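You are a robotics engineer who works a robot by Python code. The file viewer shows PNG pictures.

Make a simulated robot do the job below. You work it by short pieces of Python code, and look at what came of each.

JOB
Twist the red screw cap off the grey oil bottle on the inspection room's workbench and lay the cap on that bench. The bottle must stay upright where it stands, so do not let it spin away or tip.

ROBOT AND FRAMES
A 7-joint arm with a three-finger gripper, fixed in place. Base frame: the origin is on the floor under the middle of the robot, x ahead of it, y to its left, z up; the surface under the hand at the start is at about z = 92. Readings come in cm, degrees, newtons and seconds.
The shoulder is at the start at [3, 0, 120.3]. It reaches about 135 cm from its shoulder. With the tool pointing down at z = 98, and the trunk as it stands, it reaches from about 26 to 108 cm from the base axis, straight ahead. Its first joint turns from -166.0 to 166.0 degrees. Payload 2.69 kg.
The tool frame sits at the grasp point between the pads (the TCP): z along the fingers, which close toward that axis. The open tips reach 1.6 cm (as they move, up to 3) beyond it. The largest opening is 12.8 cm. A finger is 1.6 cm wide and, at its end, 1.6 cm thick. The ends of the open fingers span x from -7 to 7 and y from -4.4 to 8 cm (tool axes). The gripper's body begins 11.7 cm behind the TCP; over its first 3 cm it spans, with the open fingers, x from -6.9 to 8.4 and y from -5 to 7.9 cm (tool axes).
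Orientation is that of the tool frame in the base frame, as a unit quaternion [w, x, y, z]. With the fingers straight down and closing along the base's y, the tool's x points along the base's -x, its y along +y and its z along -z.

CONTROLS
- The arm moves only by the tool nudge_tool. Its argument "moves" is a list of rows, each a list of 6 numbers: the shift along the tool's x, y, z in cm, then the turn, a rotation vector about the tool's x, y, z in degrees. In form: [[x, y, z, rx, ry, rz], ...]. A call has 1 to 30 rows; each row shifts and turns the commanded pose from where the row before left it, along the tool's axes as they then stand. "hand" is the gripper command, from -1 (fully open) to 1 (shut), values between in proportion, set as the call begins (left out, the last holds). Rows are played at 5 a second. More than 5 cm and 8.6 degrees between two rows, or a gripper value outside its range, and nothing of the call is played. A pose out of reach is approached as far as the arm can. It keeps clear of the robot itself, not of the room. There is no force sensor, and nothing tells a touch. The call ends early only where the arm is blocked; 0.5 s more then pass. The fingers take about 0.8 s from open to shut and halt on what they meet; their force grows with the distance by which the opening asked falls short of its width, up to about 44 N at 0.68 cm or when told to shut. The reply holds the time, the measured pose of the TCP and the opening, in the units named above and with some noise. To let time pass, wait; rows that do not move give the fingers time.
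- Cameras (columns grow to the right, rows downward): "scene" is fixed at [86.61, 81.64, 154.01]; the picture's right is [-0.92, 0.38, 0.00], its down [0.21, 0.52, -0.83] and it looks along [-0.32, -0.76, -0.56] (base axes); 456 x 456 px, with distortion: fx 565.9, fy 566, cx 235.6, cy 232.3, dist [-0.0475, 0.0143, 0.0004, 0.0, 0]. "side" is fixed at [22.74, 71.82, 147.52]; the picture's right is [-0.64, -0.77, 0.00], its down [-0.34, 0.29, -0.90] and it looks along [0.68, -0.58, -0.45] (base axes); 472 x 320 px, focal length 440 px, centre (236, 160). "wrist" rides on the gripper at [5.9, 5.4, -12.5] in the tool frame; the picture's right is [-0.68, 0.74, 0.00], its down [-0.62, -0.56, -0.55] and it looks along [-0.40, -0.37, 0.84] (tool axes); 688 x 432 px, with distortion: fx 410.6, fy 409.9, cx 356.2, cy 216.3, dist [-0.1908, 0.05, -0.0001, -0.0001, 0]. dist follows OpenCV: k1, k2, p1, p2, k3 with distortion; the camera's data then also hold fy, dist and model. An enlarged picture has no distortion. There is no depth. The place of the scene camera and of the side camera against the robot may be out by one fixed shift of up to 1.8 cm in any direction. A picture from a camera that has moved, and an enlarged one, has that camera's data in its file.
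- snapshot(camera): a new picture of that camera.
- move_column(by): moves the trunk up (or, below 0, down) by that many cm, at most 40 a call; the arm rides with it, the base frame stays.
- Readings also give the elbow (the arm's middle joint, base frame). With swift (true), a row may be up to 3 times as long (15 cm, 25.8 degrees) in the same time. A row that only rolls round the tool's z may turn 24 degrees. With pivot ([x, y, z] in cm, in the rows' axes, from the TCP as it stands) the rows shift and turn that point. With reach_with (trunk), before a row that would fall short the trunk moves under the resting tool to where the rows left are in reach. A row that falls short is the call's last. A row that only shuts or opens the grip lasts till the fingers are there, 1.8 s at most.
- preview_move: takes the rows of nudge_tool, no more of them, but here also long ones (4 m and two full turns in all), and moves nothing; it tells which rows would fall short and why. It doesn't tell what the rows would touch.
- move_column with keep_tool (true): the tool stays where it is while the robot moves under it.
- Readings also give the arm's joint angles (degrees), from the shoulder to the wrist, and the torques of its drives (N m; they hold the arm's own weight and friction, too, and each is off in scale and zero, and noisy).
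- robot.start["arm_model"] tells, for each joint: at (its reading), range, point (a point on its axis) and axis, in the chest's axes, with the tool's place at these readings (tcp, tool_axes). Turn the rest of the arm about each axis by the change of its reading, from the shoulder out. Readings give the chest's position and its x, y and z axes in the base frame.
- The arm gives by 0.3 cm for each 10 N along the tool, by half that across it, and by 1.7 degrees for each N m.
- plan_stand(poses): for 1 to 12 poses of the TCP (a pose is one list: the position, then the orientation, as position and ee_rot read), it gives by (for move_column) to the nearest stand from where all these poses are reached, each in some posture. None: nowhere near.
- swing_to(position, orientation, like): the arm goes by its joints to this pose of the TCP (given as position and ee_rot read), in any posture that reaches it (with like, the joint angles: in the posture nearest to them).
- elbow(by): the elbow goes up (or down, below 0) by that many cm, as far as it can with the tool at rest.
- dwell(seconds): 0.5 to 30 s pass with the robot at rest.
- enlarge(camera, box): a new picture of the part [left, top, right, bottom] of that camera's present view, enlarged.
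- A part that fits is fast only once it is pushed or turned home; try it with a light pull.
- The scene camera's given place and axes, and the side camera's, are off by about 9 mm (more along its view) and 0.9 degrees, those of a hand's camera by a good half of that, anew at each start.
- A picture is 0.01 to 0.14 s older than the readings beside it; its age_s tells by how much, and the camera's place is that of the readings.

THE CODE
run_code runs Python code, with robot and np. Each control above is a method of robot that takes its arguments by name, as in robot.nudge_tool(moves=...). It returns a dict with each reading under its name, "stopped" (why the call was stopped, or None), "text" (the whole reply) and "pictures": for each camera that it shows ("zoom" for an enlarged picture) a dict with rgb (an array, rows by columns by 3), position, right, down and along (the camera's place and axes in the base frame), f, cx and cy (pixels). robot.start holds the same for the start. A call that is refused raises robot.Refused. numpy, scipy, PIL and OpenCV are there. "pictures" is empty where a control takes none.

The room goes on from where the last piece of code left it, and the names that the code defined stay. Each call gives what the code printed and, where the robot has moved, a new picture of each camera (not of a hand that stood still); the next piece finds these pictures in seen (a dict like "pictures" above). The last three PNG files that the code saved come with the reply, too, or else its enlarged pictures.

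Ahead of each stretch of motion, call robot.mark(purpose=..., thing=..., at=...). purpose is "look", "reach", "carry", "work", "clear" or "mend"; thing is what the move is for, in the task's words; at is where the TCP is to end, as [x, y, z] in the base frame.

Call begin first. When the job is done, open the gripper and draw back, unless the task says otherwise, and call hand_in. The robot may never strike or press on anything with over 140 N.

Request:
begin()

```text
The code runs in /workdir/runs/start0.
clock: 0.0
position: [70.68, 10.09, 132.42]
ee_rot: [0.0, 0.0, 1.0, 0.0]
grip_width: 12.8
joint angles: [-8.4, 6.3, 17.8, 83.0, 0.0, 72.9, 8.4]
joint torques: [0.5, -30.99, -31.34, -17.05, 0.47, 0.08, -0.52]
elbow: [21.34, 3.01, 170.84]
trunk travel left (down, up): [-15.0, 20.0]
chest position: [0.07, -0.02, 120.3]
chest axes: [[1.0, 0.0004, -0.0001], [-0.0004, 1.0, 0.0], [0.0001, 0.0, 1.0]]
at 0 s; pictures: scene, wrist, side
```

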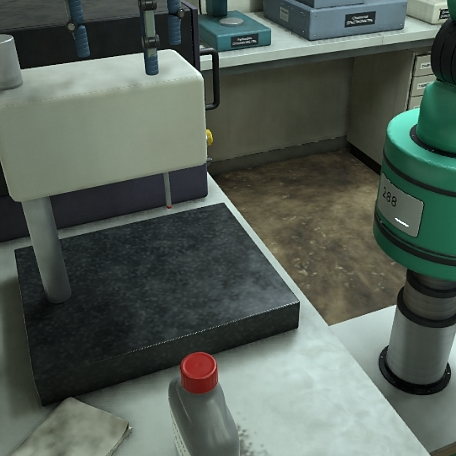

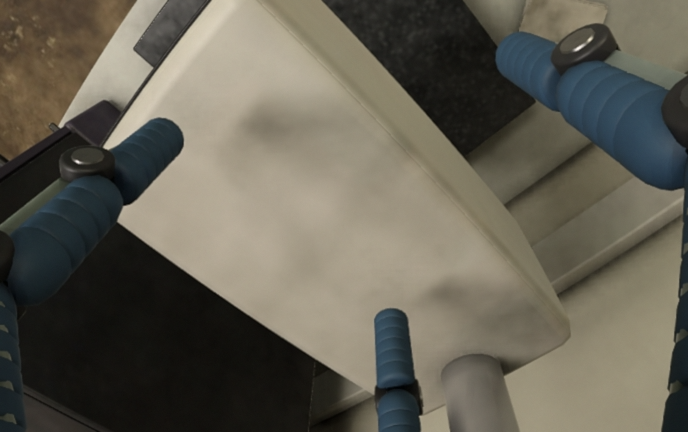

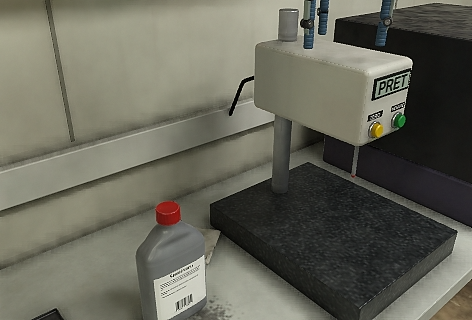

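```python
import json
from PIL import Image
s=robot.start
for k,v in s.items():
    if k!='pictures': print(k, v)
for k,p in s['pictures'].items():
    print(k,{a:b for a,b in p.items() if a!='rgb'}, p['rgb'].shape)
z1=robot.enlarge(camera='scene',box=[130,320,280,456])
z2=robot.enlarge(camera='side',box=[105,180,245,320])
for z in (z1,z2):
    print({a:b for a,b in z['pictures']['zoom'].items() if a!='rgb'}, z['pictures']['zoom']['rgb'].shape)
```

```text
stopped None
text clock: 0.0
position: [70.68, 10.09, 132.42]
ee_rot: [0.0, 0.0, 1.0, 0.0]
grip_width: 12.8
joint angles: [-8.4, 6.3, 17.8, 83.0, 0.0, 72.9, 8.4]
joint torques: [0.5, -30.99, -31.34, -17.05, 0.47, 0.08, -0.52]
elbow: [21.34, 3.01, 170.84]
trunk travel left (down, up): [-15.0, 20.0]
chest position: [0.07, -0.02, 120.3]
chest axes: [[1.0, 0.0004, -0.0001], [-0.0004, 1.0, 0.0], [0.0001, 0.0, 1.0]]
clock 0.0
position [70.68, 10.09, 132.42]
ee_rot [0.0, 0.0, 1.0, 0.0]
grip_width 12.8
joint angles [-8.4, 6.3, 17.8, 83.0, 0.0, 72.9, 8.4]
joint torques [0.5, -30.99, -31.34, -17.05, 0.47, 0.08, -0.52]
elbow [21.34, 3.01, 170.84]
trunk travel left (down, up) [-15.0, 20.0]
chest position [0.07, -0.02, 120.3]
chest axes [[1.0, 0.0004, -0.0001], [-0.0004, 1.0, 0.0], [0.0001, 0.0, 1.0]]
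arm_model {'at': [-8.43, 6.31, 17.77, 82.98, 0.0, 72.94, 8.41], 'range': [[-164.0, 164.0], [-84.0, 118.0], [-26.0, 95.0], [2.0, 147.0], [-164.0, 164.0], [-115.0, 115.0], [-172.0, 172.0]], 'point': [[2.99, 0.0, -17.77], [2.99, 0.0, 0.03], [5.98, 0.44, 27.42], [21.17, 2.69, 50.75], [37.87, 5.17, 50.28], [70.59, 10.02, 40.13], [70.59, 10.02, 33.13]], 'axis': [[0.0001, 0.0, -1.0], [-0.1466, 0.9892, 0.0], [-0.1466, 0.9892, 0.0], [-0.1466, 0.9892, 0.0], [0.9457, 0.1402, -0.2932], [-0.1467, 0.9892, 0.0], [0.0001, 0.0, -1.0]], 'slides': [False, False, False, False, False, False, False], 'tcp': [70.59, 10.02, 12.13], 'tool_axes': [[-1.0, -0.0005, -0.0001], [-0.0005, 1.0, 0.0], [0.0001, 0.0, -1.0]]}
scene {'position': array([ 86.61,  81.64, 154.01]), 'right': array([-0.924 ,  0.3824,  0.    ]), 'down': array([ 0.2149,  0.5194, -0.8271]), 'along': array([-0.3162, -0.7642, -0.5621]), 'f': 565.9, 'cx': 235.6, 'cy': 232.3, 'fy': 566.0, 'dist': array([-0.0475,  0.0143,  0.0004,  0.    ,  0.    ]), 'model': 'radial', 'age_s': 0.08} (456, 456, 3)
wrist {'position': array([ 64.75,  15.6 , 144.64]), 'right': array([ 6.755e-01,  7.374e-01, -3.000e-04]), 'down': array([ 0.6168, -0.5648,  0.5483]), 'along': array([ 0.4041, -0.3706, -0.8363]), 'f': 410.6, 'cx': 356.2, 'cy': 216.3, 'fy': 409.9, 'dist': array([-1.908e-01,  5.000e-02, -1.000e-04, -1.000e-04,  0.000e+00]), 'model': 'radial', 'age_s': 0.095} (432, 688, 3)
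side {'position': array([ 22.74,  71.82, 147.52]), 'right': array([-0.644 , -0.7651,  0.    ]), 'down': array([-0.341 ,  0.287 , -0.8952]), 'along': array([ 0.6849, -0.5765, -0.4457]), 'f': 439.6, 'cx': 236.0, 'cy': 160.0, 'age_s': 0.092} (320, 472, 3)
{'position': array([ 86.61,  81.64, 154.01]), 'right': array([-0.924 ,  0.3824,  0.    ]), 'down': array([ 0.2149,  0.5194, -0.8271]), 'along': array([-0.3162, -0.7642, -0.5621]), 'f': 1707.0, 'cx': 321.0, 'cy': -244.6, 'age_s': 0.08} (456, 456, 3)
{'position': array([ 22.74,  71.82, 147.52]), 'right': array([-0.644 , -0.7651,  0.    ]), 'down': array([-0.341 ,  0.287 , -0.8952]), 'along': array([ 0.6849, -0.5765, -0.4457]), 'f': 1004.8, 'cx': 375.4, 'cy': -45.7, 'age_s': 0.092} (320, 472, 3)
at 0 s; pictures: 002_zoom.png, 003_zoom.png
```

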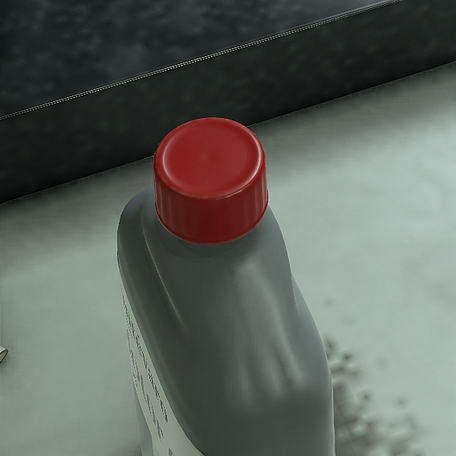

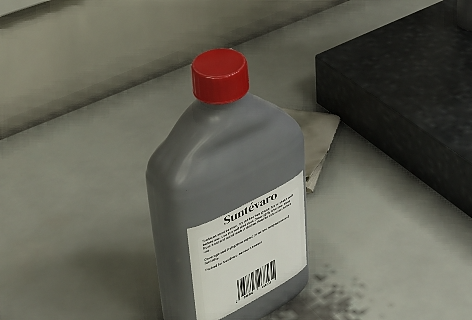

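```python
import cv2
def ray(p,u,v):
    if 'dist' in p:
        K=np.array([[p['f'],0,p['cx']],[0,p.get('fy',p['f']),p['cy']],[0,0,1]])
        x,y=cv2.undistortPoints(np.array([[[u,v]]],float),K,np.array(p['dist'],float))[0,0]
    else:
        x=(u-p['cx'])/p['f']; y=(v-p['cy'])/p.get('fy',p['f'])
    d=np.array(p['along'])+x*np.array(p['right'])+y*np.array(p['down'])
    return np.array(p['position'],float), d/np.linalg.norm(d)
def proj(p,X):
    X=np.atleast_2d(np.array(X,float))-np.array(p['position'])
    c=np.stack([X@np.array(p['right']),X@np.array(p['down']),X@np.array(p['along'])],1)
    K=np.array([[p['f'],0,p['cx']],[0,p.get('fy',p['f']),p['cy']],[0,0,1]])
    return cv2.projectPoints(c,np.zeros(3),np.zeros(3),K,np.array(p.get('dist',np.zeros(5)),float))[0][:,0]
def tri(*rs):
    A=np.zeros((3,3));b=np.zeros(3)
    for o,d in rs:
        M=np.eye(3)-np.outer(d,d);A+=M;b+=M@o
    X=np.linalg.solve(A,b)
    return X,[float(np.linalg.norm(np.cross(X-o,d))) for o,d in rs]
def onz(p,u,v,z):
    o,d=ray(p,u,v);return o+d*(z-o[2])/d[2]
P1=z1['pictures']['zoom'];P2=z2['pictures']['zoom']
print('cap top',tri(ray(P1,210,157),ray(P2,219.5,62.5)))
S=s['pictures']
def sv(p,name,k=2):
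    im=Image.fromarray(p['rgb']); im.resize((im.width*k,im.height*k),Image.LANCZOS).save(name)
sv(S['scene'],'a.png');sv(S['side'],'b.png',3)
```

```text
cap top (array([ 74.57415511,  42.39997109, 109.81123579]), [0.21607609626694188, 0.21607609626694324])
at 0 s; pictures: a.png, b.png
```

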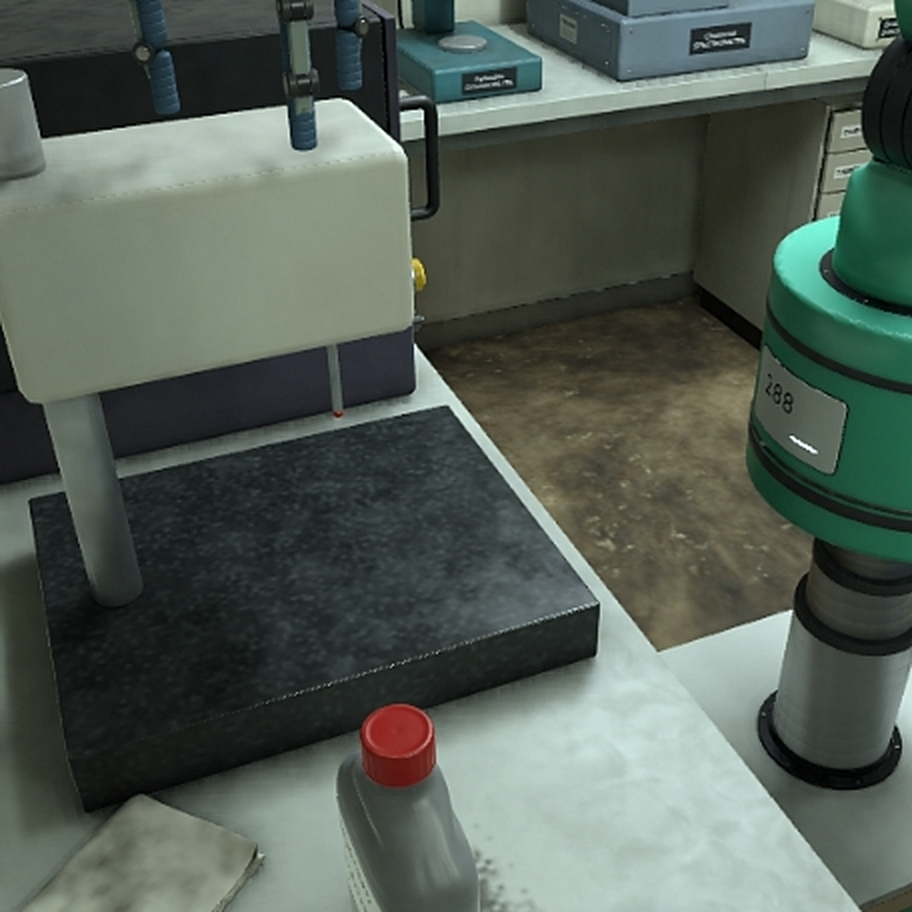

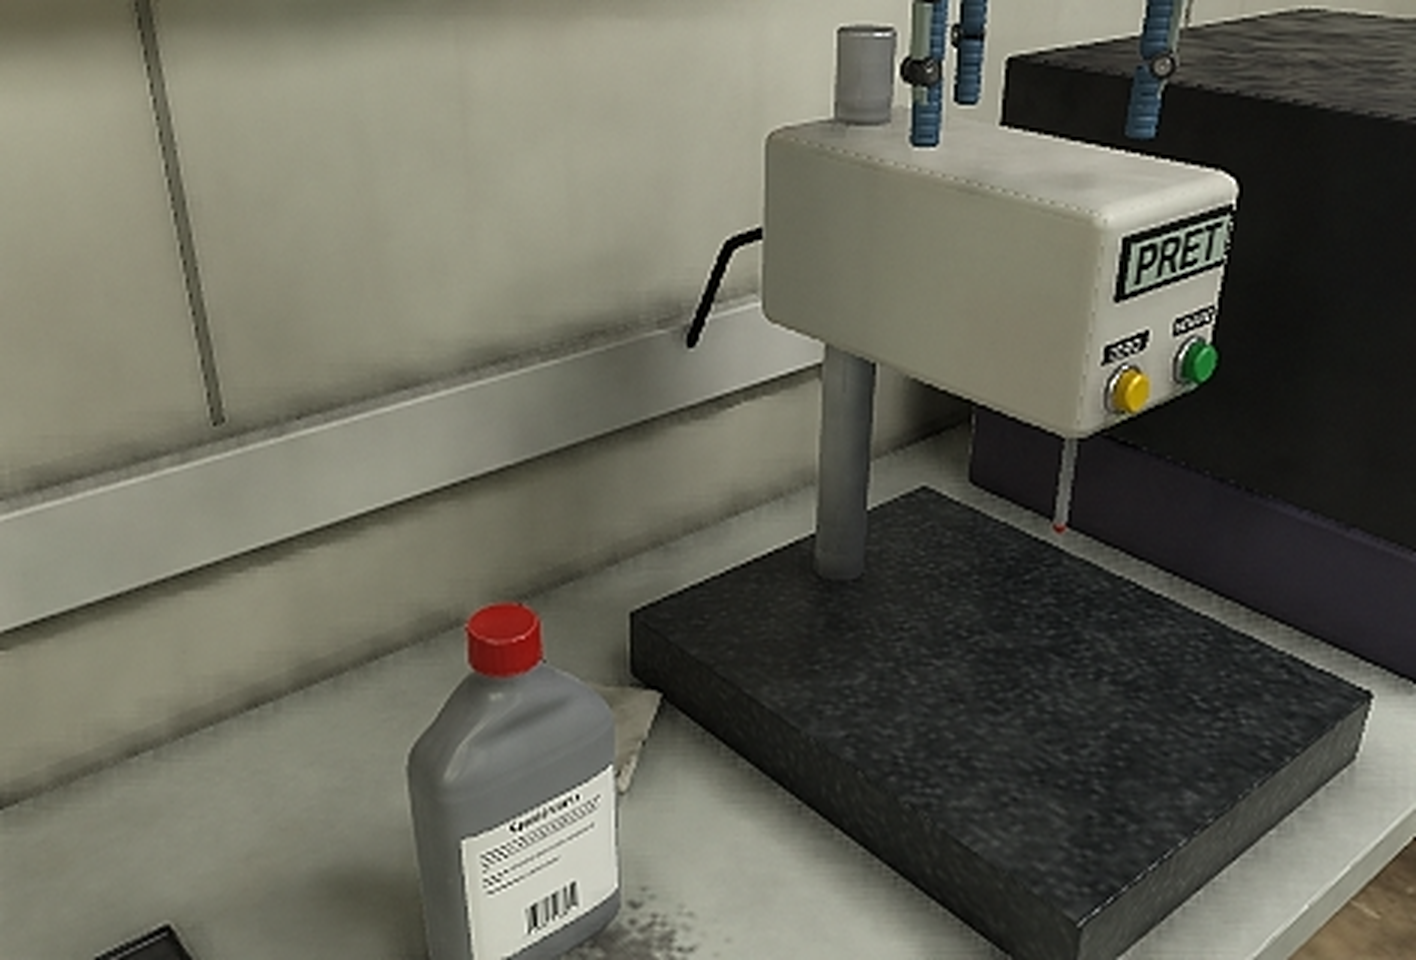

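```python
def T(a,b): 
    X,e=tri(ray(S['scene'],(a[0]+.5)/2-.5,(a[1]+.5)/2-.5),ray(S['side'],(b[0]+.5)/3-.5,(b[1]+.5)/3-.5));return X.round(2),np.round(e,2)
for n,a,b in [('g near',(598,603),(1079,926)),('g right',(448,406),(1371,694)),('g left',(66,760),(631,611)),('g far',(29,499),(924,487)),('g left bot',(85,810),(632,673)),('stylus',(338,413),(1059,528)),('tipA',(303,148),(926,144)),('tipB',(167,112),(967,103)),('tipC',(350,87),(1142,136)),('rag',(142,795),(662,693)),('head corner',(400,150),(1105,215))]:
    print(n,T(a,b))
za=robot.enlarge(camera='scene',box=[50,0,200,100])
zb=robot.enlarge(camera='side',box=[285,0,405,80])
zc=robot.enlarge(camera='side',box=[0,220,150,320])
```

```text
g near (array([50.8 , 21.73, 93.62]), array([0.03, 0.03]))
g right (array([ 50.71, -11.55,  93.6 ]), array([0.07, 0.07]))
g left (array([92.45, 21.26, 93.21]), array([0.44, 0.44]))
g far (array([ 92.25, -12.12,  93.19]), array([0.33, 0.33]))
g left bot (array([92.2 , 21.48, 87.82]), array([0.34, 0.34]))
stylus (array([ 66.59,   4.65, 105.71]), array([0.09, 0.09]))
tipA (array([ 70.51,  16.23, 131.87]), array([0.1, 0.1]))
tipB (array([ 76.77,   5.35, 131.82]), array([0.14, 0.14]))
tipC (array([ 64.16,   5.37, 131.92]), array([0.03, 0.03]))
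rag (array([88.11, 21.79, 88.17]), array([0.47, 0.47]))
head corner (array([ 62.44,  10.57, 128.78]), array([0.05, 0.05]))
at 0 s; pictures: 004_zoom.png, 005_zoom.png, 006_zoom.png
```

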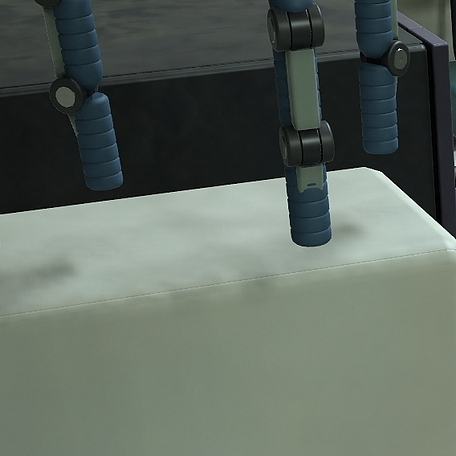

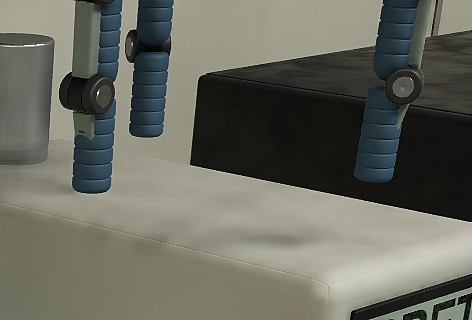

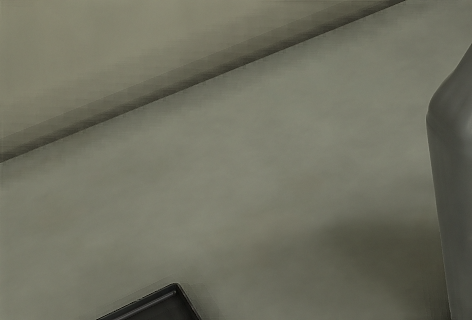

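```python
sd=S['side'];sc=S['scene']
for uv in [(0,805),(300,700),(600,585)]:
    print('wall foot',onz(sd,uv[0]/3,uv[1]/3,88).round(1))
def onx(p,u,v,x):
    o,d=ray(p,u,v);return o+d*(x-o[0])/d[0]
xw=onz(sd,100,700/3,88)[0]
for uv in [(0,0),(0,50),(400,0),(800,0)]:
    print('top',onx(sd,uv[0]/3,uv[1]/3,xw).round(1))
print('bench edge',onz(sc,330,326,88).round(1),onz(sc,430,456,88).round(1))
print('black thing',onz(sd,170/3,926/3,89).round(1),onz(sd,95/3,958/3,89).round(1),onz(sd,192/3,958/3,89).round(1))
print('rag',[onz(sc,u/2,v/2,88.3).round(1) for u,v in [(142,795),(262,850),(215,911),(22,911)]])
print('bottle bottom',[onz(P2,u,v,88).round(1) for u,v in [(307,285),(290,303),(260,319)]])
zd=robot.enlarge(camera='side',box=[0,0,236,160])
ze=robot.enlarge(camera='side',box=[130,190,210,244])
zf=robot.enlarge(camera='scene',box=[160,340,236,416])
```

```text
wall foot [107.3  63.3  88. ]
wall foot [105.5  42.6  88. ]
wall foot [104.5  15.3  88. ]
top [105.5  52.5 138.9]
top [105.5  53.  136.4]
top [105.5  28.5 137.2]
top [105.5  -7.7 134.5]
bench edge [45.5 23.7 88. ] [45.8 50.3 88. ]
black thing [87.8 58.7 89. ] [88.1 62.9 89. ] [84.5 58.7 89. ]
rag [array([88.1, 22.6, 88.3]), array([81.1, 30.6, 88.3]), array([85.2, 34.1, 88.3]), array([97. , 29.3, 88.3])]
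bottle bottom [array([72.3, 37.3, 88. ]), array([71.6, 39.4, 88. ]), array([71.8, 42.1, 88. ])]
at 0 s; pictures: 007_zoom.png, 008_zoom.png, 009_zoom.png
```

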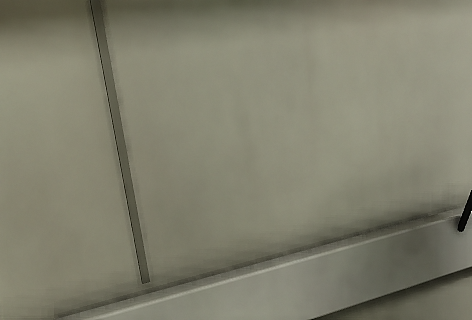

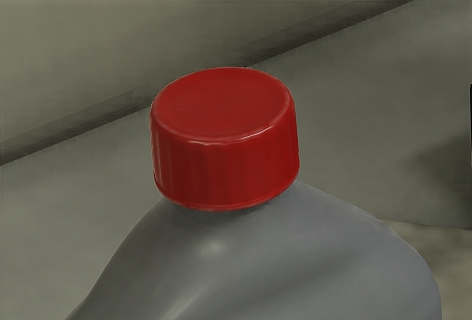

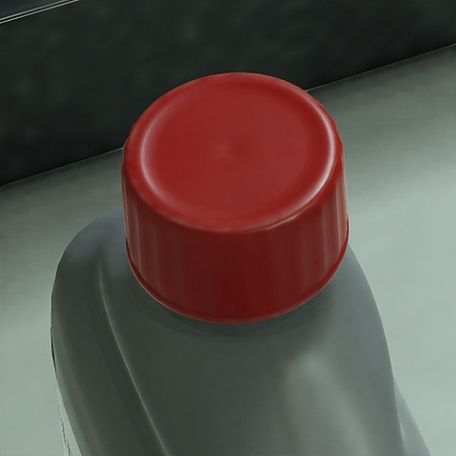

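```python
from scipy.optimize import least_squares
from scipy.spatial.transform import Rotation as R
def redmask(p):
    a=p['rgb'].astype(float)
    m=((a[...,0]>1.6*a[...,1])&(a[...,0]-a[...,1]>22)).astype(np.uint8)
    m=cv2.morphologyEx(m,cv2.MORPH_CLOSE,np.ones((3,3),np.uint8))
    cs,_=cv2.findContours(m,cv2.RETR_EXTERNAL,cv2.CHAIN_APPROX_NONE)
    return max(cs,key=cv2.contourArea)[:,0].astype(float)
ang=np.linspace(0,2*np.pi,48,endpoint=False);Dv=np.stack([np.cos(ang),np.sin(ang)],1)
def cyl(x,y,zt,h,r,b=0.15):
    t=np.linspace(0,2*np.pi,120,endpoint=False)
    return np.concatenate([np.stack([x+rr*np.cos(t),y+rr*np.sin(t),0*t+z],1) for rr,z in [(r-b,zt),(r,zt-b),(r,zt-h)]])
PE=ze['pictures']['zoom'];PF=zf['pictures']['zoom']
sup=[(p,(redmask(p)@Dv.T).max(0)+.5) for p in (PE,PF)]
def res(q):
    out=[]
    for i,(p,sp) in enumerate(sup):
        sh=np.array([0,0,0.])
        pts=cyl(*q[:5])+(q[5]*nrm if i else -q[5]*nrm)
        out.append((proj(p,pts)@Dv.T).max(0)-sp)
    return np.concatenate(out)
c0=np.array([74.6,42.4,109.8])
nrm=np.cross(c0-sd['position'],c0-sc['position']);nrm/=np.linalg.norm(nrm)
f=least_squares(res,[74.6,42.4,109.8,2.2,1.9,0]);print(f.x.round(2),np.std(f.fun))
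def Rq(q): return R.from_quat([q[1],q[2],q[3],q[0]])
def yawR(a):  # tool down, turned by a deg about tool z from the start pose
    return Rq([0,0,1,0])*R.from_euler('z',a,degrees=True)
def rows_from(p0,R0,poses):
    rows=[];p=np.array(p0,float);Rc=R0
    for pn,Rn in poses:
        rows.append(list(Rc.inv().apply(np.array(pn)-p))+list((Rc.inv()*Rn).as_rotvec(degrees=True)))
        p=np.array(pn,float);Rc=Rn
    return [[float(v) for v in r] for r in rows]
rows=rows_from(s['position'],yawR(0),[([70.7,24,135],yawR(50)),([74.8,43.5,116],yawR(130)),([74.8,43.5,109],yawR(130)),([74.8,43.5,109],yawR(-30)),([74.8,43.5,109],yawR(-190))])
print(robot.preview_move(moves=rows)['text'])
```

```text
[ 74.61  42.42 109.87   2.23   1.94   0.2 ] 0.9203649234944902
every row is in reach
at 0 s; pictures: scene, wrist, side
```

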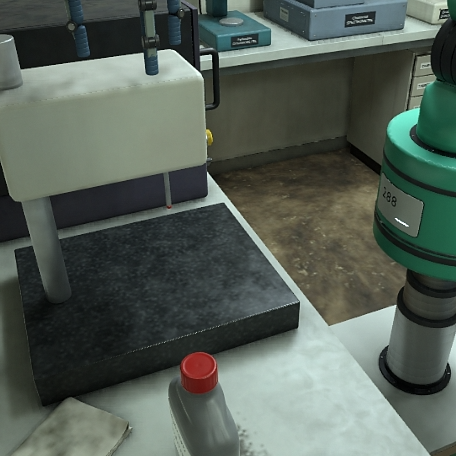

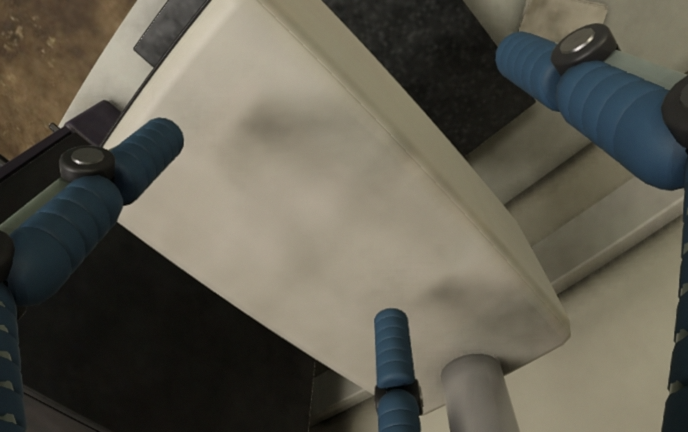

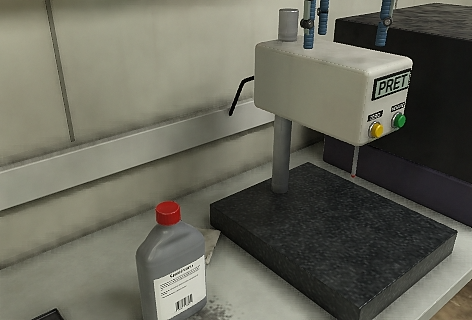

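```python
cmdp=np.array(s['position'],float);cmda=0.0
def go(poses,hand=None,**kw):
    global cmdp,cmda
    rows=rows_from(cmdp,yawR(cmda),[(p,yawR(a)) for p,a in poses])
    if hand is not None: kw['hand']=hand
    r=robot.nudge_tool(moves=rows,**kw)
    cmdp=np.array(poses[-1][0],float);cmda=poses[-1][1]
    print({k:r[k] for k in ('clock','position','ee_rot','grip_width','joint angles','joint torques','stopped')})
    return r
def bez(Ps,t):
    Ps=[np.array(p,float) for p in Ps]
    while len(Ps)>1: Ps=[a*(1-t)+b*t for a,b in zip(Ps[:-1],Ps[1:])]
    return Ps[0]
N=18
w=np.ones(N);w[0]=.5;w[-1]=.4;w[-2]=.8;ts=np.cumsum(w)/w.sum()
hov=[74.8,43.5,114.0]
poses=[(bez([cmdp,[69,24,139],[74,43.5,132],hov],t),130*t) for t in ts]
for p,a in poses: print(p.round(1),round(a,1))
robot.mark(purpose='reach',thing='red screw cap',at=hov)
r=go(poses,hand=0.0)
```

```text
[ 70.5  11.4 133. ] 3.9
[ 70.4  14.  133.9] 11.7
[ 70.3  16.6 134.5] 19.5
[ 70.4  19.3 134.8] 27.2
[ 70.6  22.1 134.8] 35.0
[ 70.8  24.8 134.6] 42.8
[ 71.1  27.4 134.1] 50.6
[ 71.5  29.9 133.3] 58.4
[ 71.9  32.4 132.3] 66.2
[ 72.3  34.6 130.9] 74.0
[ 72.7  36.7 129.4] 81.7
[ 73.2  38.6 127.5] 89.5
[ 73.6  40.2 125.5] 97.3
[ 74.   41.5 123.1] 105.1
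[ 74.3  42.5 120.5] 112.9
[ 74.6  43.2 117.7] 120.7
[ 74.7  43.5 115.3] 126.9
[ 74.8  43.5 114. ] 130.0
{'clock': 4.2, 'position': [74.76, 43.25, 113.78], 'ee_rot': [-0.002, 0.906, 0.424, 0.0], 'grip_width': 6.37, 'joint angles': [-31.1, 27.5, 19.8, 68.5, 0.2, 64.1, 160.8], 'joint torques': [0.75, -44.46, -37.0, -16.43, 0.51, 0.02, -0.56], 'stopped': None}
at 4 s; pictures: scene, wrist, side
```

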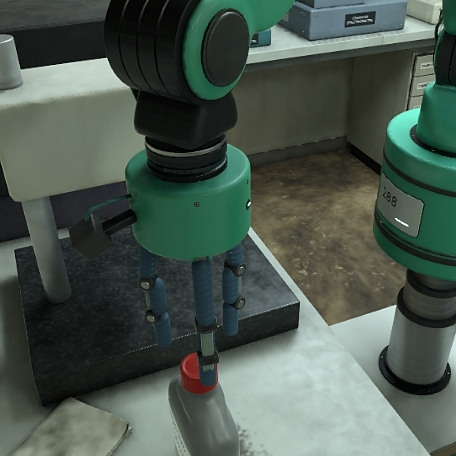

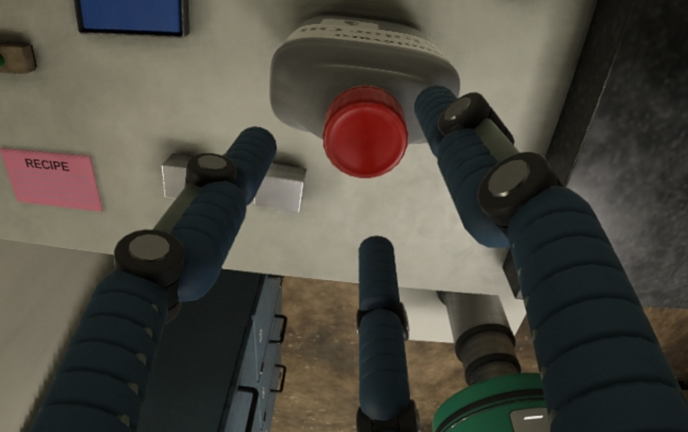

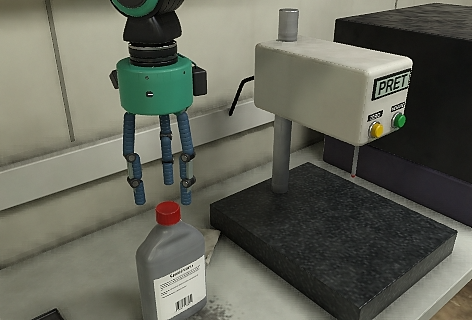

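```python
W0=seen['wrist']
print({a:b for a,b in W0.items() if a!='rgb'})
za=robot.enlarge(camera='scene',box=[135,290,265,420])
zb=robot.enlarge(camera='side',box=[105,150,235,238])
zc=robot.enlarge(camera='wrist',box=[140,0,500,260])
print(za['text'])
for uv in [(165,153),(163,195),(305,168),(300,211),(255,205),(2,148),(103,210),(80,32),(187,35)]:
    print(uv,onz(W0,*uv,87).round(1))
```

```text
{'position': array([ 82.69,  44.51, 126.25]), 'right': array([ 0.1332, -0.991 , -0.0032]), 'down': array([-0.828 , -0.1131,  0.5493]), 'along': array([-0.5448, -0.0706, -0.8356]), 'f': 410.6, 'cx': 356.2, 'cy': 216.3, 'fy': 409.9, 'dist': array([-1.908e-01,  5.000e-02, -1.000e-04, -1.000e-04,  0.000e+00]), 'model': 'radial', 'age_s': 0.085}
3.48 times; it has an f, cx and cy of its own
(165, 153) [62.5 62.9 87. ]
(163, 195) [57.  63.7 87. ]
(305, 168) [62.5 47.4 87. ]
(300, 211) [57.  47.6 87. ]
(255, 205) [57.1 52.8 87. ]
(2, 148) [61.1 84.3 87. ]
(103, 210) [53.8 72.1 87. ]
(80, 32) [74.9 70.9 87. ]
(187, 35) [75.2 59.7 87. ]
at 4 s; pictures: 014_zoom.png, 015_zoom.png, 016_zoom.png
```

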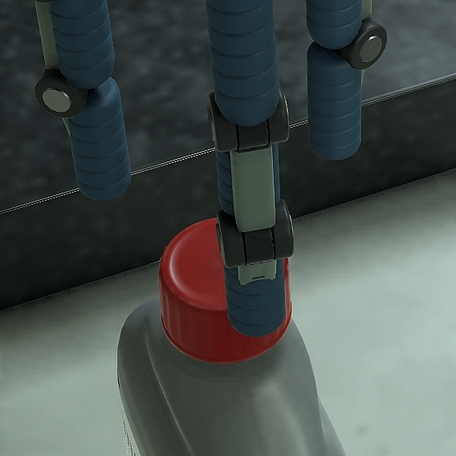

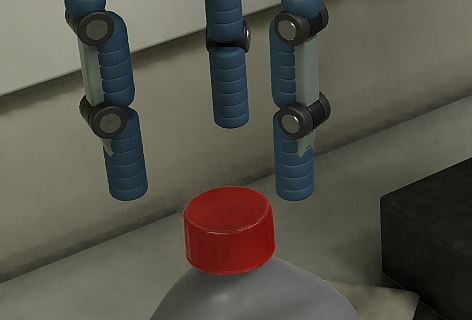

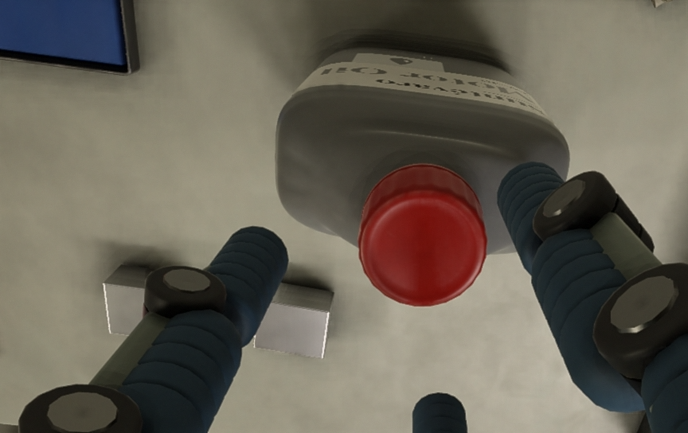

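```python
PA=za['pictures']['zoom'];PB=zb['pictures']['zoom'];PC=zc['pictures']['zoom']
def bluepts(p,box):
    a=p['rgb'].astype(float)
    m=((a[...,2]>1.35*a[...,0])&(a[...,2]-a[...,0]>9)&(a[...,2]>a[...,1])).astype(np.uint8)
    mm=np.zeros_like(m);l,t,r_,b=box;mm[t:b,l:r_]=m[t:b,l:r_]
    mm=cv2.morphologyEx(mm,cv2.MORPH_OPEN,np.ones((3,3),np.uint8))
    cs,_=cv2.findContours(mm,cv2.RETR_EXTERNAL,cv2.CHAIN_APPROX_NONE)
    return max(cs,key=cv2.contourArea)[:,0].astype(float)
a2=np.radians(np.linspace(20,160,15));D2=np.stack([np.cos(a2),np.sin(a2)],1)
tips=[]
for ba,bb in [((65,160,140,210),(205,100,258,135)),((220,295,292,345),(100,170,155,208)),((300,120,370,168),(268,170,322,208))]:
    sp=[(PA,(bluepts(PA,ba)@D2.T).max(0)+.5),(PB,(bluepts(PB,bb)@D2.T).max(0)+.5)]
    def rs(q):
        t=np.linspace(0,2*np.pi,60,endpoint=False);b=0.25
        pts=np.concatenate([np.stack([q[0]+(q[3]-b+b*np.sin(e))*np.cos(t),q[1]+(q[3]-b+b*np.sin(e))*np.sin(t),0*t+q[2]+b-b*np.cos(e)],1) for e in np.linspace(0,np.pi/2,5)])
        return np.concatenate([(proj(p,pts+(q[4]*nrm if i==0 else -q[4]*nrm))@D2.T).max(0)-x for i,(p,x) in enumerate(sp)])
    g=least_squares(rs,[74.6,42.4,112,.8,0]);print(g.x.round(2),np.std(g.fun).round(2));tips.append(g.x[:3])
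tips=np.array(tips);print('centre',tips.mean(0),np.linalg.norm(tips-tips.mean(0),axis=1))
print('cap - centre',f.x[:3]-tips.mean(0))
spw=(redmask(PC)@Dv.T).max(0)+.5
g=least_squares(lambda q:(proj(PC,cyl(q[0],q[1],q[2],2.23,1.93))@Dv.T).max(0)-spw,[74.8,43.5,108.7]);print('wrist fit',g.x,np.std(g.fun))
for i in range(3):
    x=robot.snapshot(camera='side');print(x.get('position'),x.get('joint torques'),x.keys())
```

```text
[ 77.45  40.2  112.12   0.79   0.22] 0.21
[ 75.07  46.7  112.14   0.77   0.19] 0.14
[ 70.61  41.42 112.18   0.79   0.16] 0.24
centre [ 74.37660711  42.77300824 112.14994745] [4.01315495 3.98562126 4.00352801]
cap - centre [ 0.23001506 -0.35147486 -2.28188699]
wrist fit [ 75.63579541  43.20625426 109.25163404] 0.48537508769549914
None None dict_keys(['stopped', 'text', 'taken', 'pictures'])
None None dict_keys(['stopped', 'text', 'taken', 'pictures'])
None None dict_keys(['stopped', 'text', 'taken', 'pictures'])
at 4 s; pictures: none, as the robot has not moved
```

```python
cx,cy=75.03,43.15
zg=109.98
robot.mark(purpose='reach',thing='red screw cap',at=[cx,cy,zg])
r=go([([cx-.05,cy+.08,112.6],131),([cx,cy,110.9],132),([cx,cy,zg],132)])
r0=r
r=go([([cx,cy,zg],132)],hand=1.0)
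r1=r
def look():
    a=robot.enlarge(camera='scene',box=[135,320,271,456])['pictures']['zoom']
    b=robot.enlarge(camera='side',box=[105,180,245,320])['pictures']['zoom']
    c=robot.enlarge(camera='side',box=[130,180,210,234])['pictures']['zoom']
    return a,b,c
L1=look()
```

```text
{'clock': 5.3, 'position': [74.93, 43.01, 109.93], 'ee_rot': [-0.001, 0.913, 0.408, -0.001], 'grip_width': 6.37, 'joint angles': [-30.8, 28.6, 21.3, 69.2, 0.2, 60.9, 162.5], 'joint torques': [0.5, -45.82, -36.98, -16.55, 0.26, 0.08, -0.74], 'stopped': None}
{'clock': 7.1, 'position': [74.92, 43.04, 109.91], 'ee_rot': [-0.001, 0.913, 0.409, -0.001], 'grip_width': 3.86, 'joint angles': [-30.9, 28.6, 21.3, 69.2, 0.1, 61.0, 162.6], 'joint torques': [-0.17, -46.25, -38.31, -17.25, 0.91, 0.21, -0.67], 'stopped': None}
at 7 s; pictures: scene, wrist, side, 022_zoom.png, 023_zoom.png, 024_zoom.png
```

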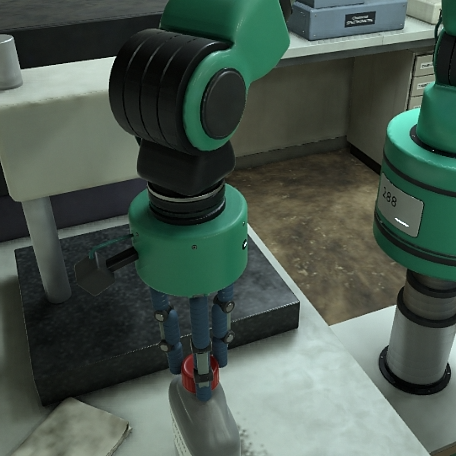

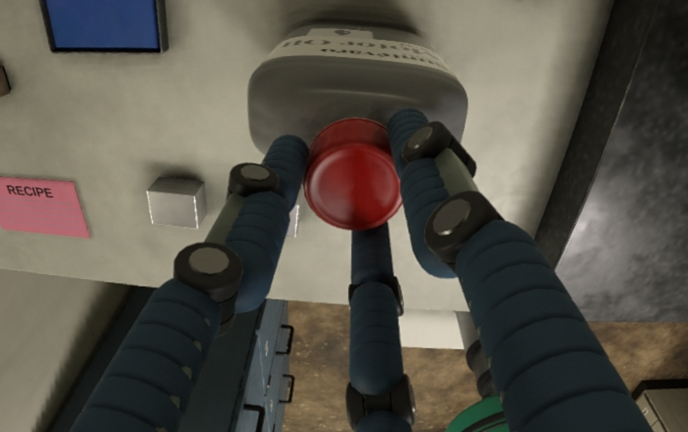

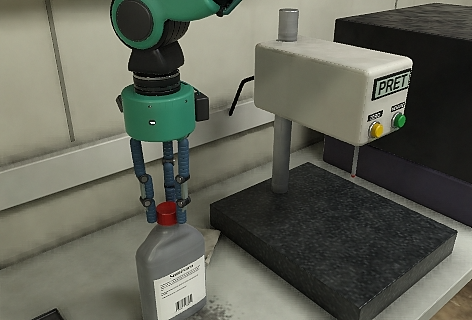

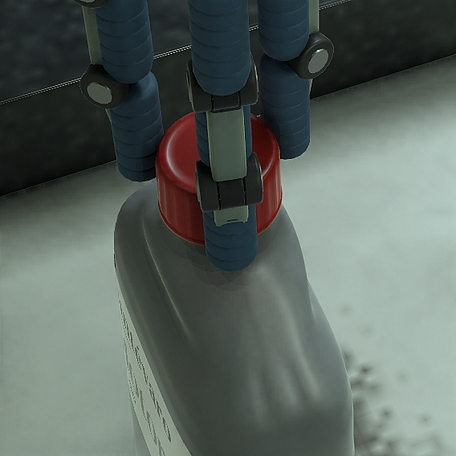

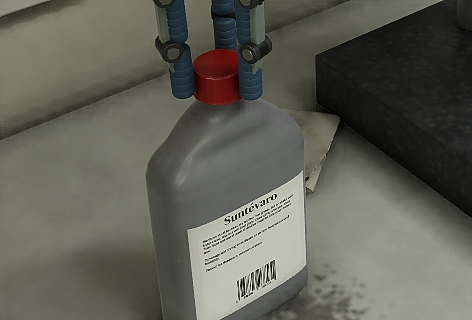

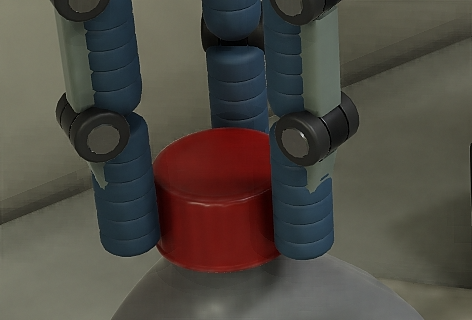

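```python
robot.mark(purpose='work',thing='red screw cap',at=[cx,cy,zg-1.1])
r=go([([cx,cy,zg-0.6],132),([cx,cy,zg-1.1],132)])
L2=look()
```

```text
{'clock': 7.9, 'position': [74.95, 43.14, 109.79], 'ee_rot': [-0.002, 0.913, 0.409, -0.002], 'grip_width': 3.86, 'joint angles': [-30.8, 28.9, 21.2, 68.9, 0.1, 61.1, 162.5], 'joint torques': [-0.6, -30.78, -24.58, -10.05, 1.28, -0.63, -0.65], 'stopped': None}
at 8 s; pictures: scene, wrist, side, 027_zoom.png, 028_zoom.png, 029_zoom.png
```

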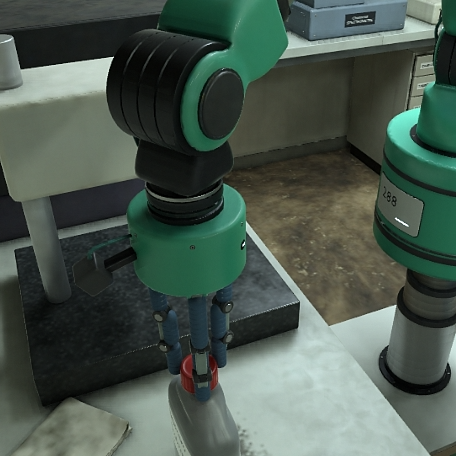

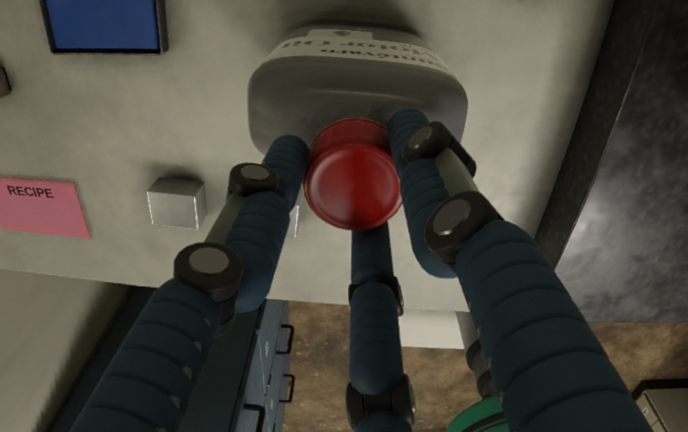

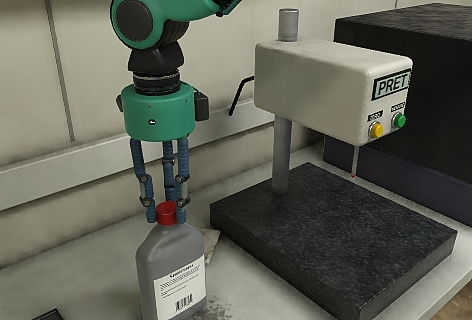

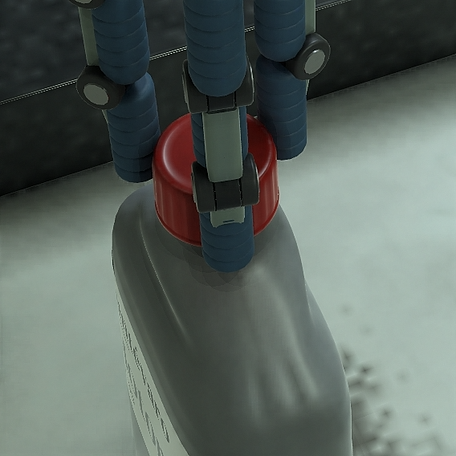

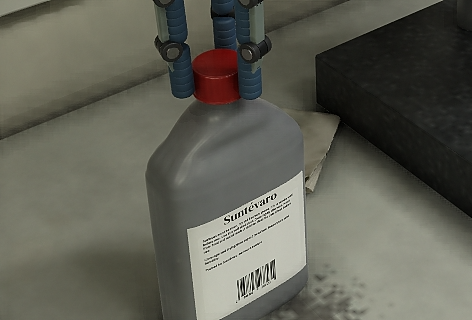

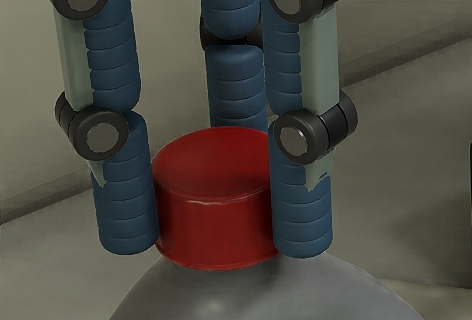

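```python
zp=zg-1.9
robot.mark(purpose='work',thing='red screw cap',at=[cx,cy,zp])
r=go([([cx,cy,zp],132),([cx,cy,zp],129),([cx,cy,zp],124.5),([cx,cy,zp],120)])
L3=look()
```

```text
{'clock': 9.1, 'position': [75.1, 43.2, 109.95], 'ee_rot': [0.0, 0.869, 0.495, 0.002], 'grip_width': 3.86, 'joint angles': [-30.9, 29.0, 21.2, 68.8, 0.0, 60.8, 151.5], 'joint torques': [-1.8, -21.21, -13.68, -3.59, 1.47, -0.23, -0.67], 'stopped': None}
at 9 s; pictures: scene, wrist, side, 032_zoom.png, 033_zoom.png, 034_zoom.png
```

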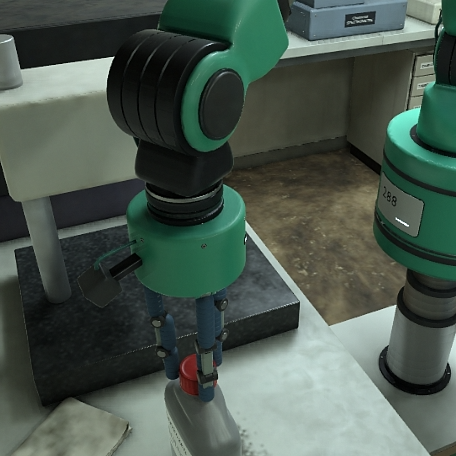

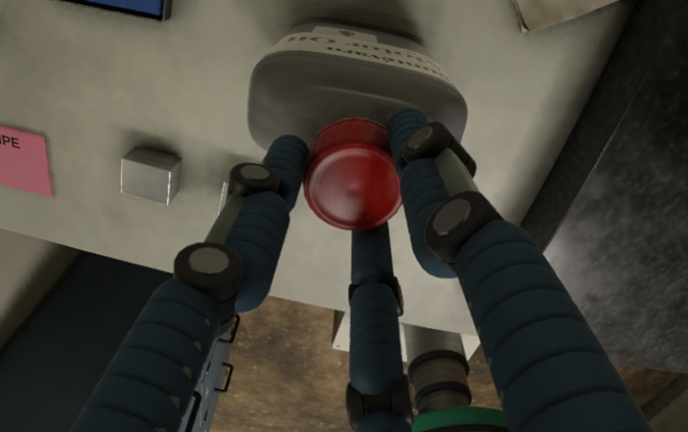

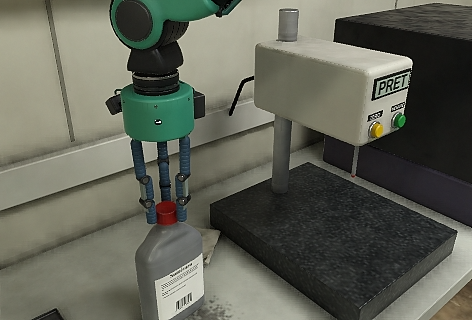

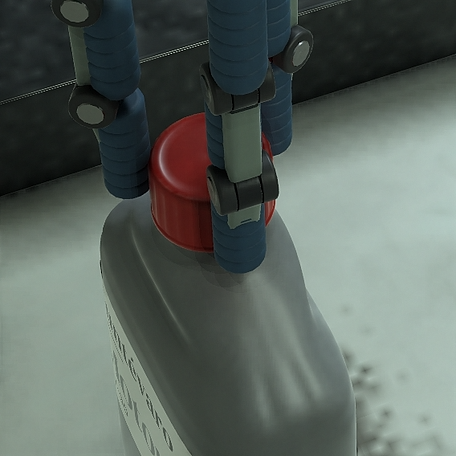

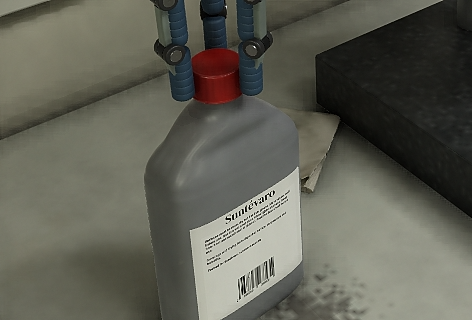

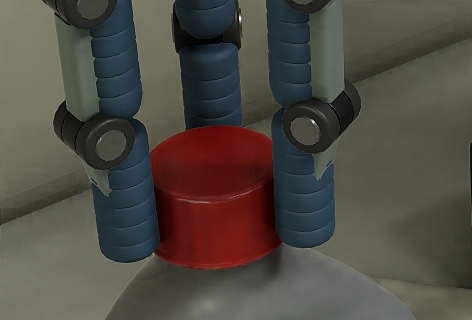

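```python
import os,glob
print(sorted(glob.glob('*.png')))
def feats(a,b,mask):
    ga=cv2.cvtColor(a,cv2.COLOR_RGB2GRAY);gb=cv2.cvtColor(b,cv2.COLOR_RGB2GRAY)
    p0=cv2.goodFeaturesToTrack(ga,150,0.02,4,mask=mask)
    p1,st,er=cv2.calcOpticalFlowPyrLK(ga,gb,p0,None,winSize=(21,21),maxLevel=3)
    pb,st2,_=cv2.calcOpticalFlowPyrLK(gb,ga,p1,None,winSize=(21,21),maxLevel=3)
    ok=(st[:,0]==1)&(np.linalg.norm(pb-p0,axis=2)[:,0]<.5)
    return p0[ok,0],p1[ok,0]
mk=np.zeros((320,472),np.uint8);cv2.fillPoly(mk,[np.array([[185,226],[300,172],[302,262],[225,317],[196,317]])],255)
B0=np.array([74.61,42.42,88.0])
def byaw(L,xl=71.6):
    a,b=feats(P2['rgb'],L['rgb'],mk)
    X=np.array([onx(P2,u,v,xl) for u,v in a])
    def rs(q): return (proj(L,R.from_euler('z',q[0],degrees=True).apply(X-B0)+B0+[q[1],q[2],0])-b).ravel()
    def rs2(q): return (proj(L,R.from_euler('z',q[0],degrees=True).apply(X-B0)+B0+[q[1]*.644,q[1]*.765,q[2]])-b).ravel()
    g=least_squares(rs2,[0,0,0],loss='soft_l1',f_scale=.4)
    return g.x.round(2),len(a),np.median(abs(g.fun)).round(2)
for L in (L1,L2,L3): print(byaw(L[1]))
```

```text
['a.png', 'b.png']
(array([ 0.39,  0.01, -0.05]), 107, np.float64(0.09))
(array([ 0.45,  0.03, -0.02]), 107, np.float64(0.06))
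(array([4.72, 0.22, 0.04]), 99, np.float64(0.15))
at 9 s; pictures: none, as the robot has not moved
```

```python
print(r1['pictures'].keys(),r['pictures'].keys())
W1=r1['pictures'].get('wrist');W3=seen['wrist']
def topview(p,z,c=(75.0,43.1),half=9,k=30):
    g=np.linspace(-half,half,2*half*k)
    yy,xx=np.meshgrid(c[1]-g,c[0]-g)
    X=np.stack([xx.ravel(),yy.ravel(),np.full(xx.size,z)],1)
    uv=proj(p,X).astype(np.float32).reshape(xx.shape+(2,))
    return cv2.remap(p['rgb'],uv[...,0],uv[...,1],cv2.INTER_CUBIC)
if W1 is not None:
    im=np.concatenate([topview(W1,101),topview(W3,101)],1)
    Image.fromarray(np.clip(im*1.6,0,255).astype(np.uint8)).save('c.png')
im=np.concatenate([L1[0]['rgb'],L3[0]['rgb'],(L1[0]['rgb']//2+L3[0]['rgb']//2)],1);Image.fromarray(im).save('d.png')
im=np.concatenate([L1[1]['rgb'][:,100:350],L3[1]['rgb'][:,100:350],(L1[1]['rgb']//2+L3[1]['rgb']//2)[:,100:350]],1);Image.fromarray(im).resize((1500,640),Image.LANCZOS).save('e.png')
```

```text
dict_keys([]) dict_keys([])
at 9 s; pictures: d.png, e.png
```

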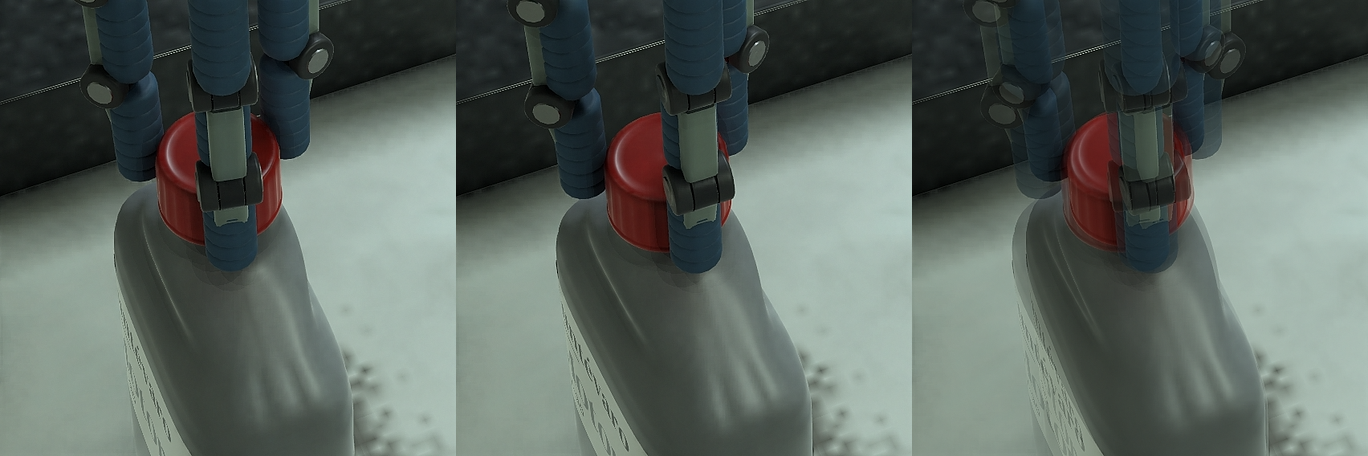

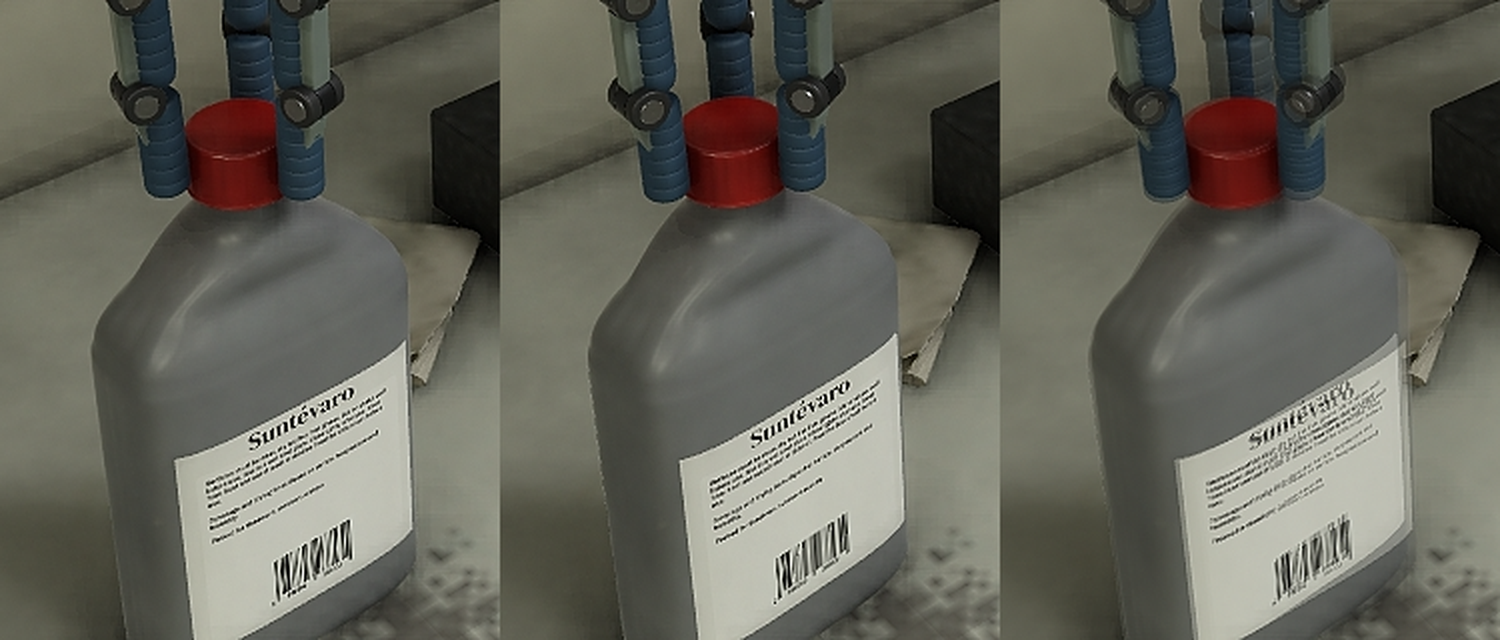

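```python
zw=robot.enlarge(camera='wrist',box=[200,0,520,240])['pictures']['zoom']
im=np.concatenate([topview(PC,101,c=(75.6,43.2)),topview(zw,101,c=(75.6,43.2))],1)
Image.fromarray(np.clip(im*1.6,0,255).astype(np.uint8)).save('c.png')
Image.fromarray(np.clip(zw['rgb']*1.6,0,255).astype(np.uint8)).save('f.png')
```

```text
at 9 s; pictures: c.png, f.png
```

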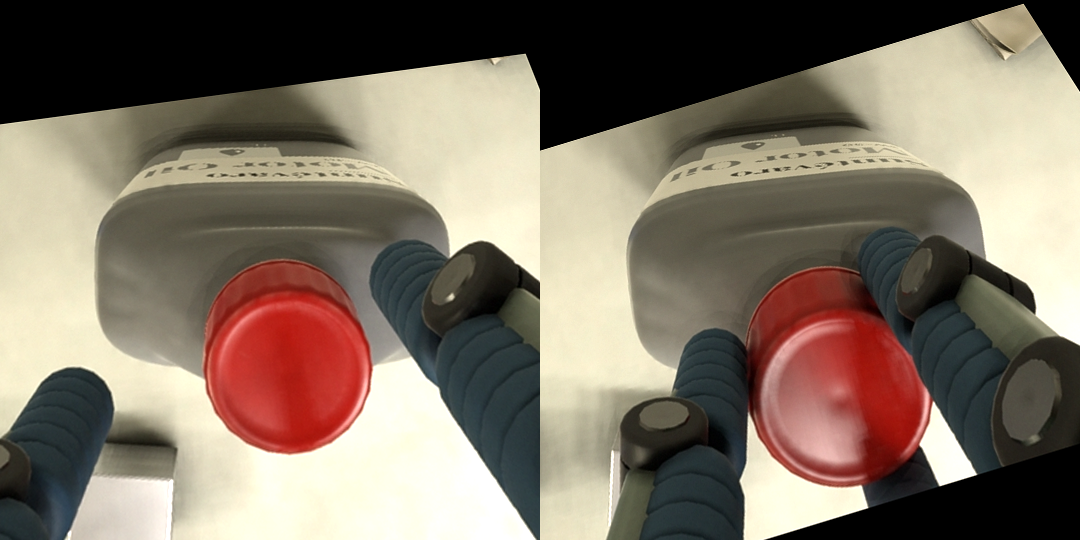

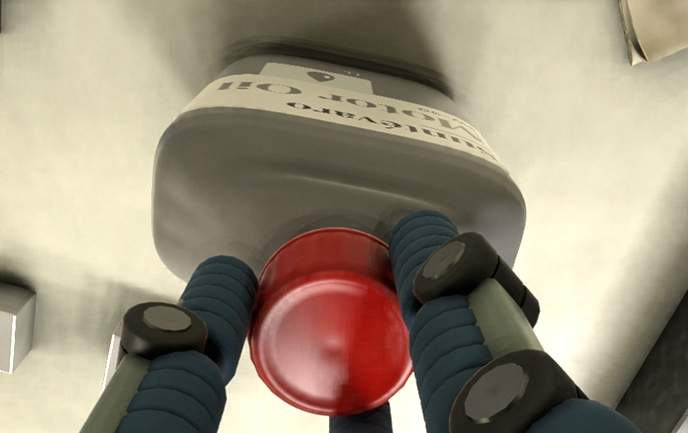

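```python
zp=zg-2.6;px,py=cx-.2,cy-.12
robot.mark(purpose='work',thing='red screw cap',at=[px,py,zp])
r=go([([px,py,zp],120),([px,py,zp],117),([px,py,zp],113.5),([px,py,zp],110)])
L4=look();print(byaw(L4[1]))
```

```text
{'clock': 10.1, 'position': [74.84, 43.33, 109.76], 'ee_rot': [0.001, 0.822, 0.57, 0.005], 'grip_width': 3.86, 'joint angles': [-31.0, 28.7, 21.4, 69.2, 0.1, 60.2, 141.6], 'joint torques': [1.14, -11.3, -2.26, 3.85, -0.52, 0.55, -0.82], 'stopped': None}
(array([ 8.45,  0.23, -0.13]), 64, np.float64(0.29))
at 10 s; pictures: scene, wrist, side, 038_zoom.png, 039_zoom.png, 040_zoom.png
```

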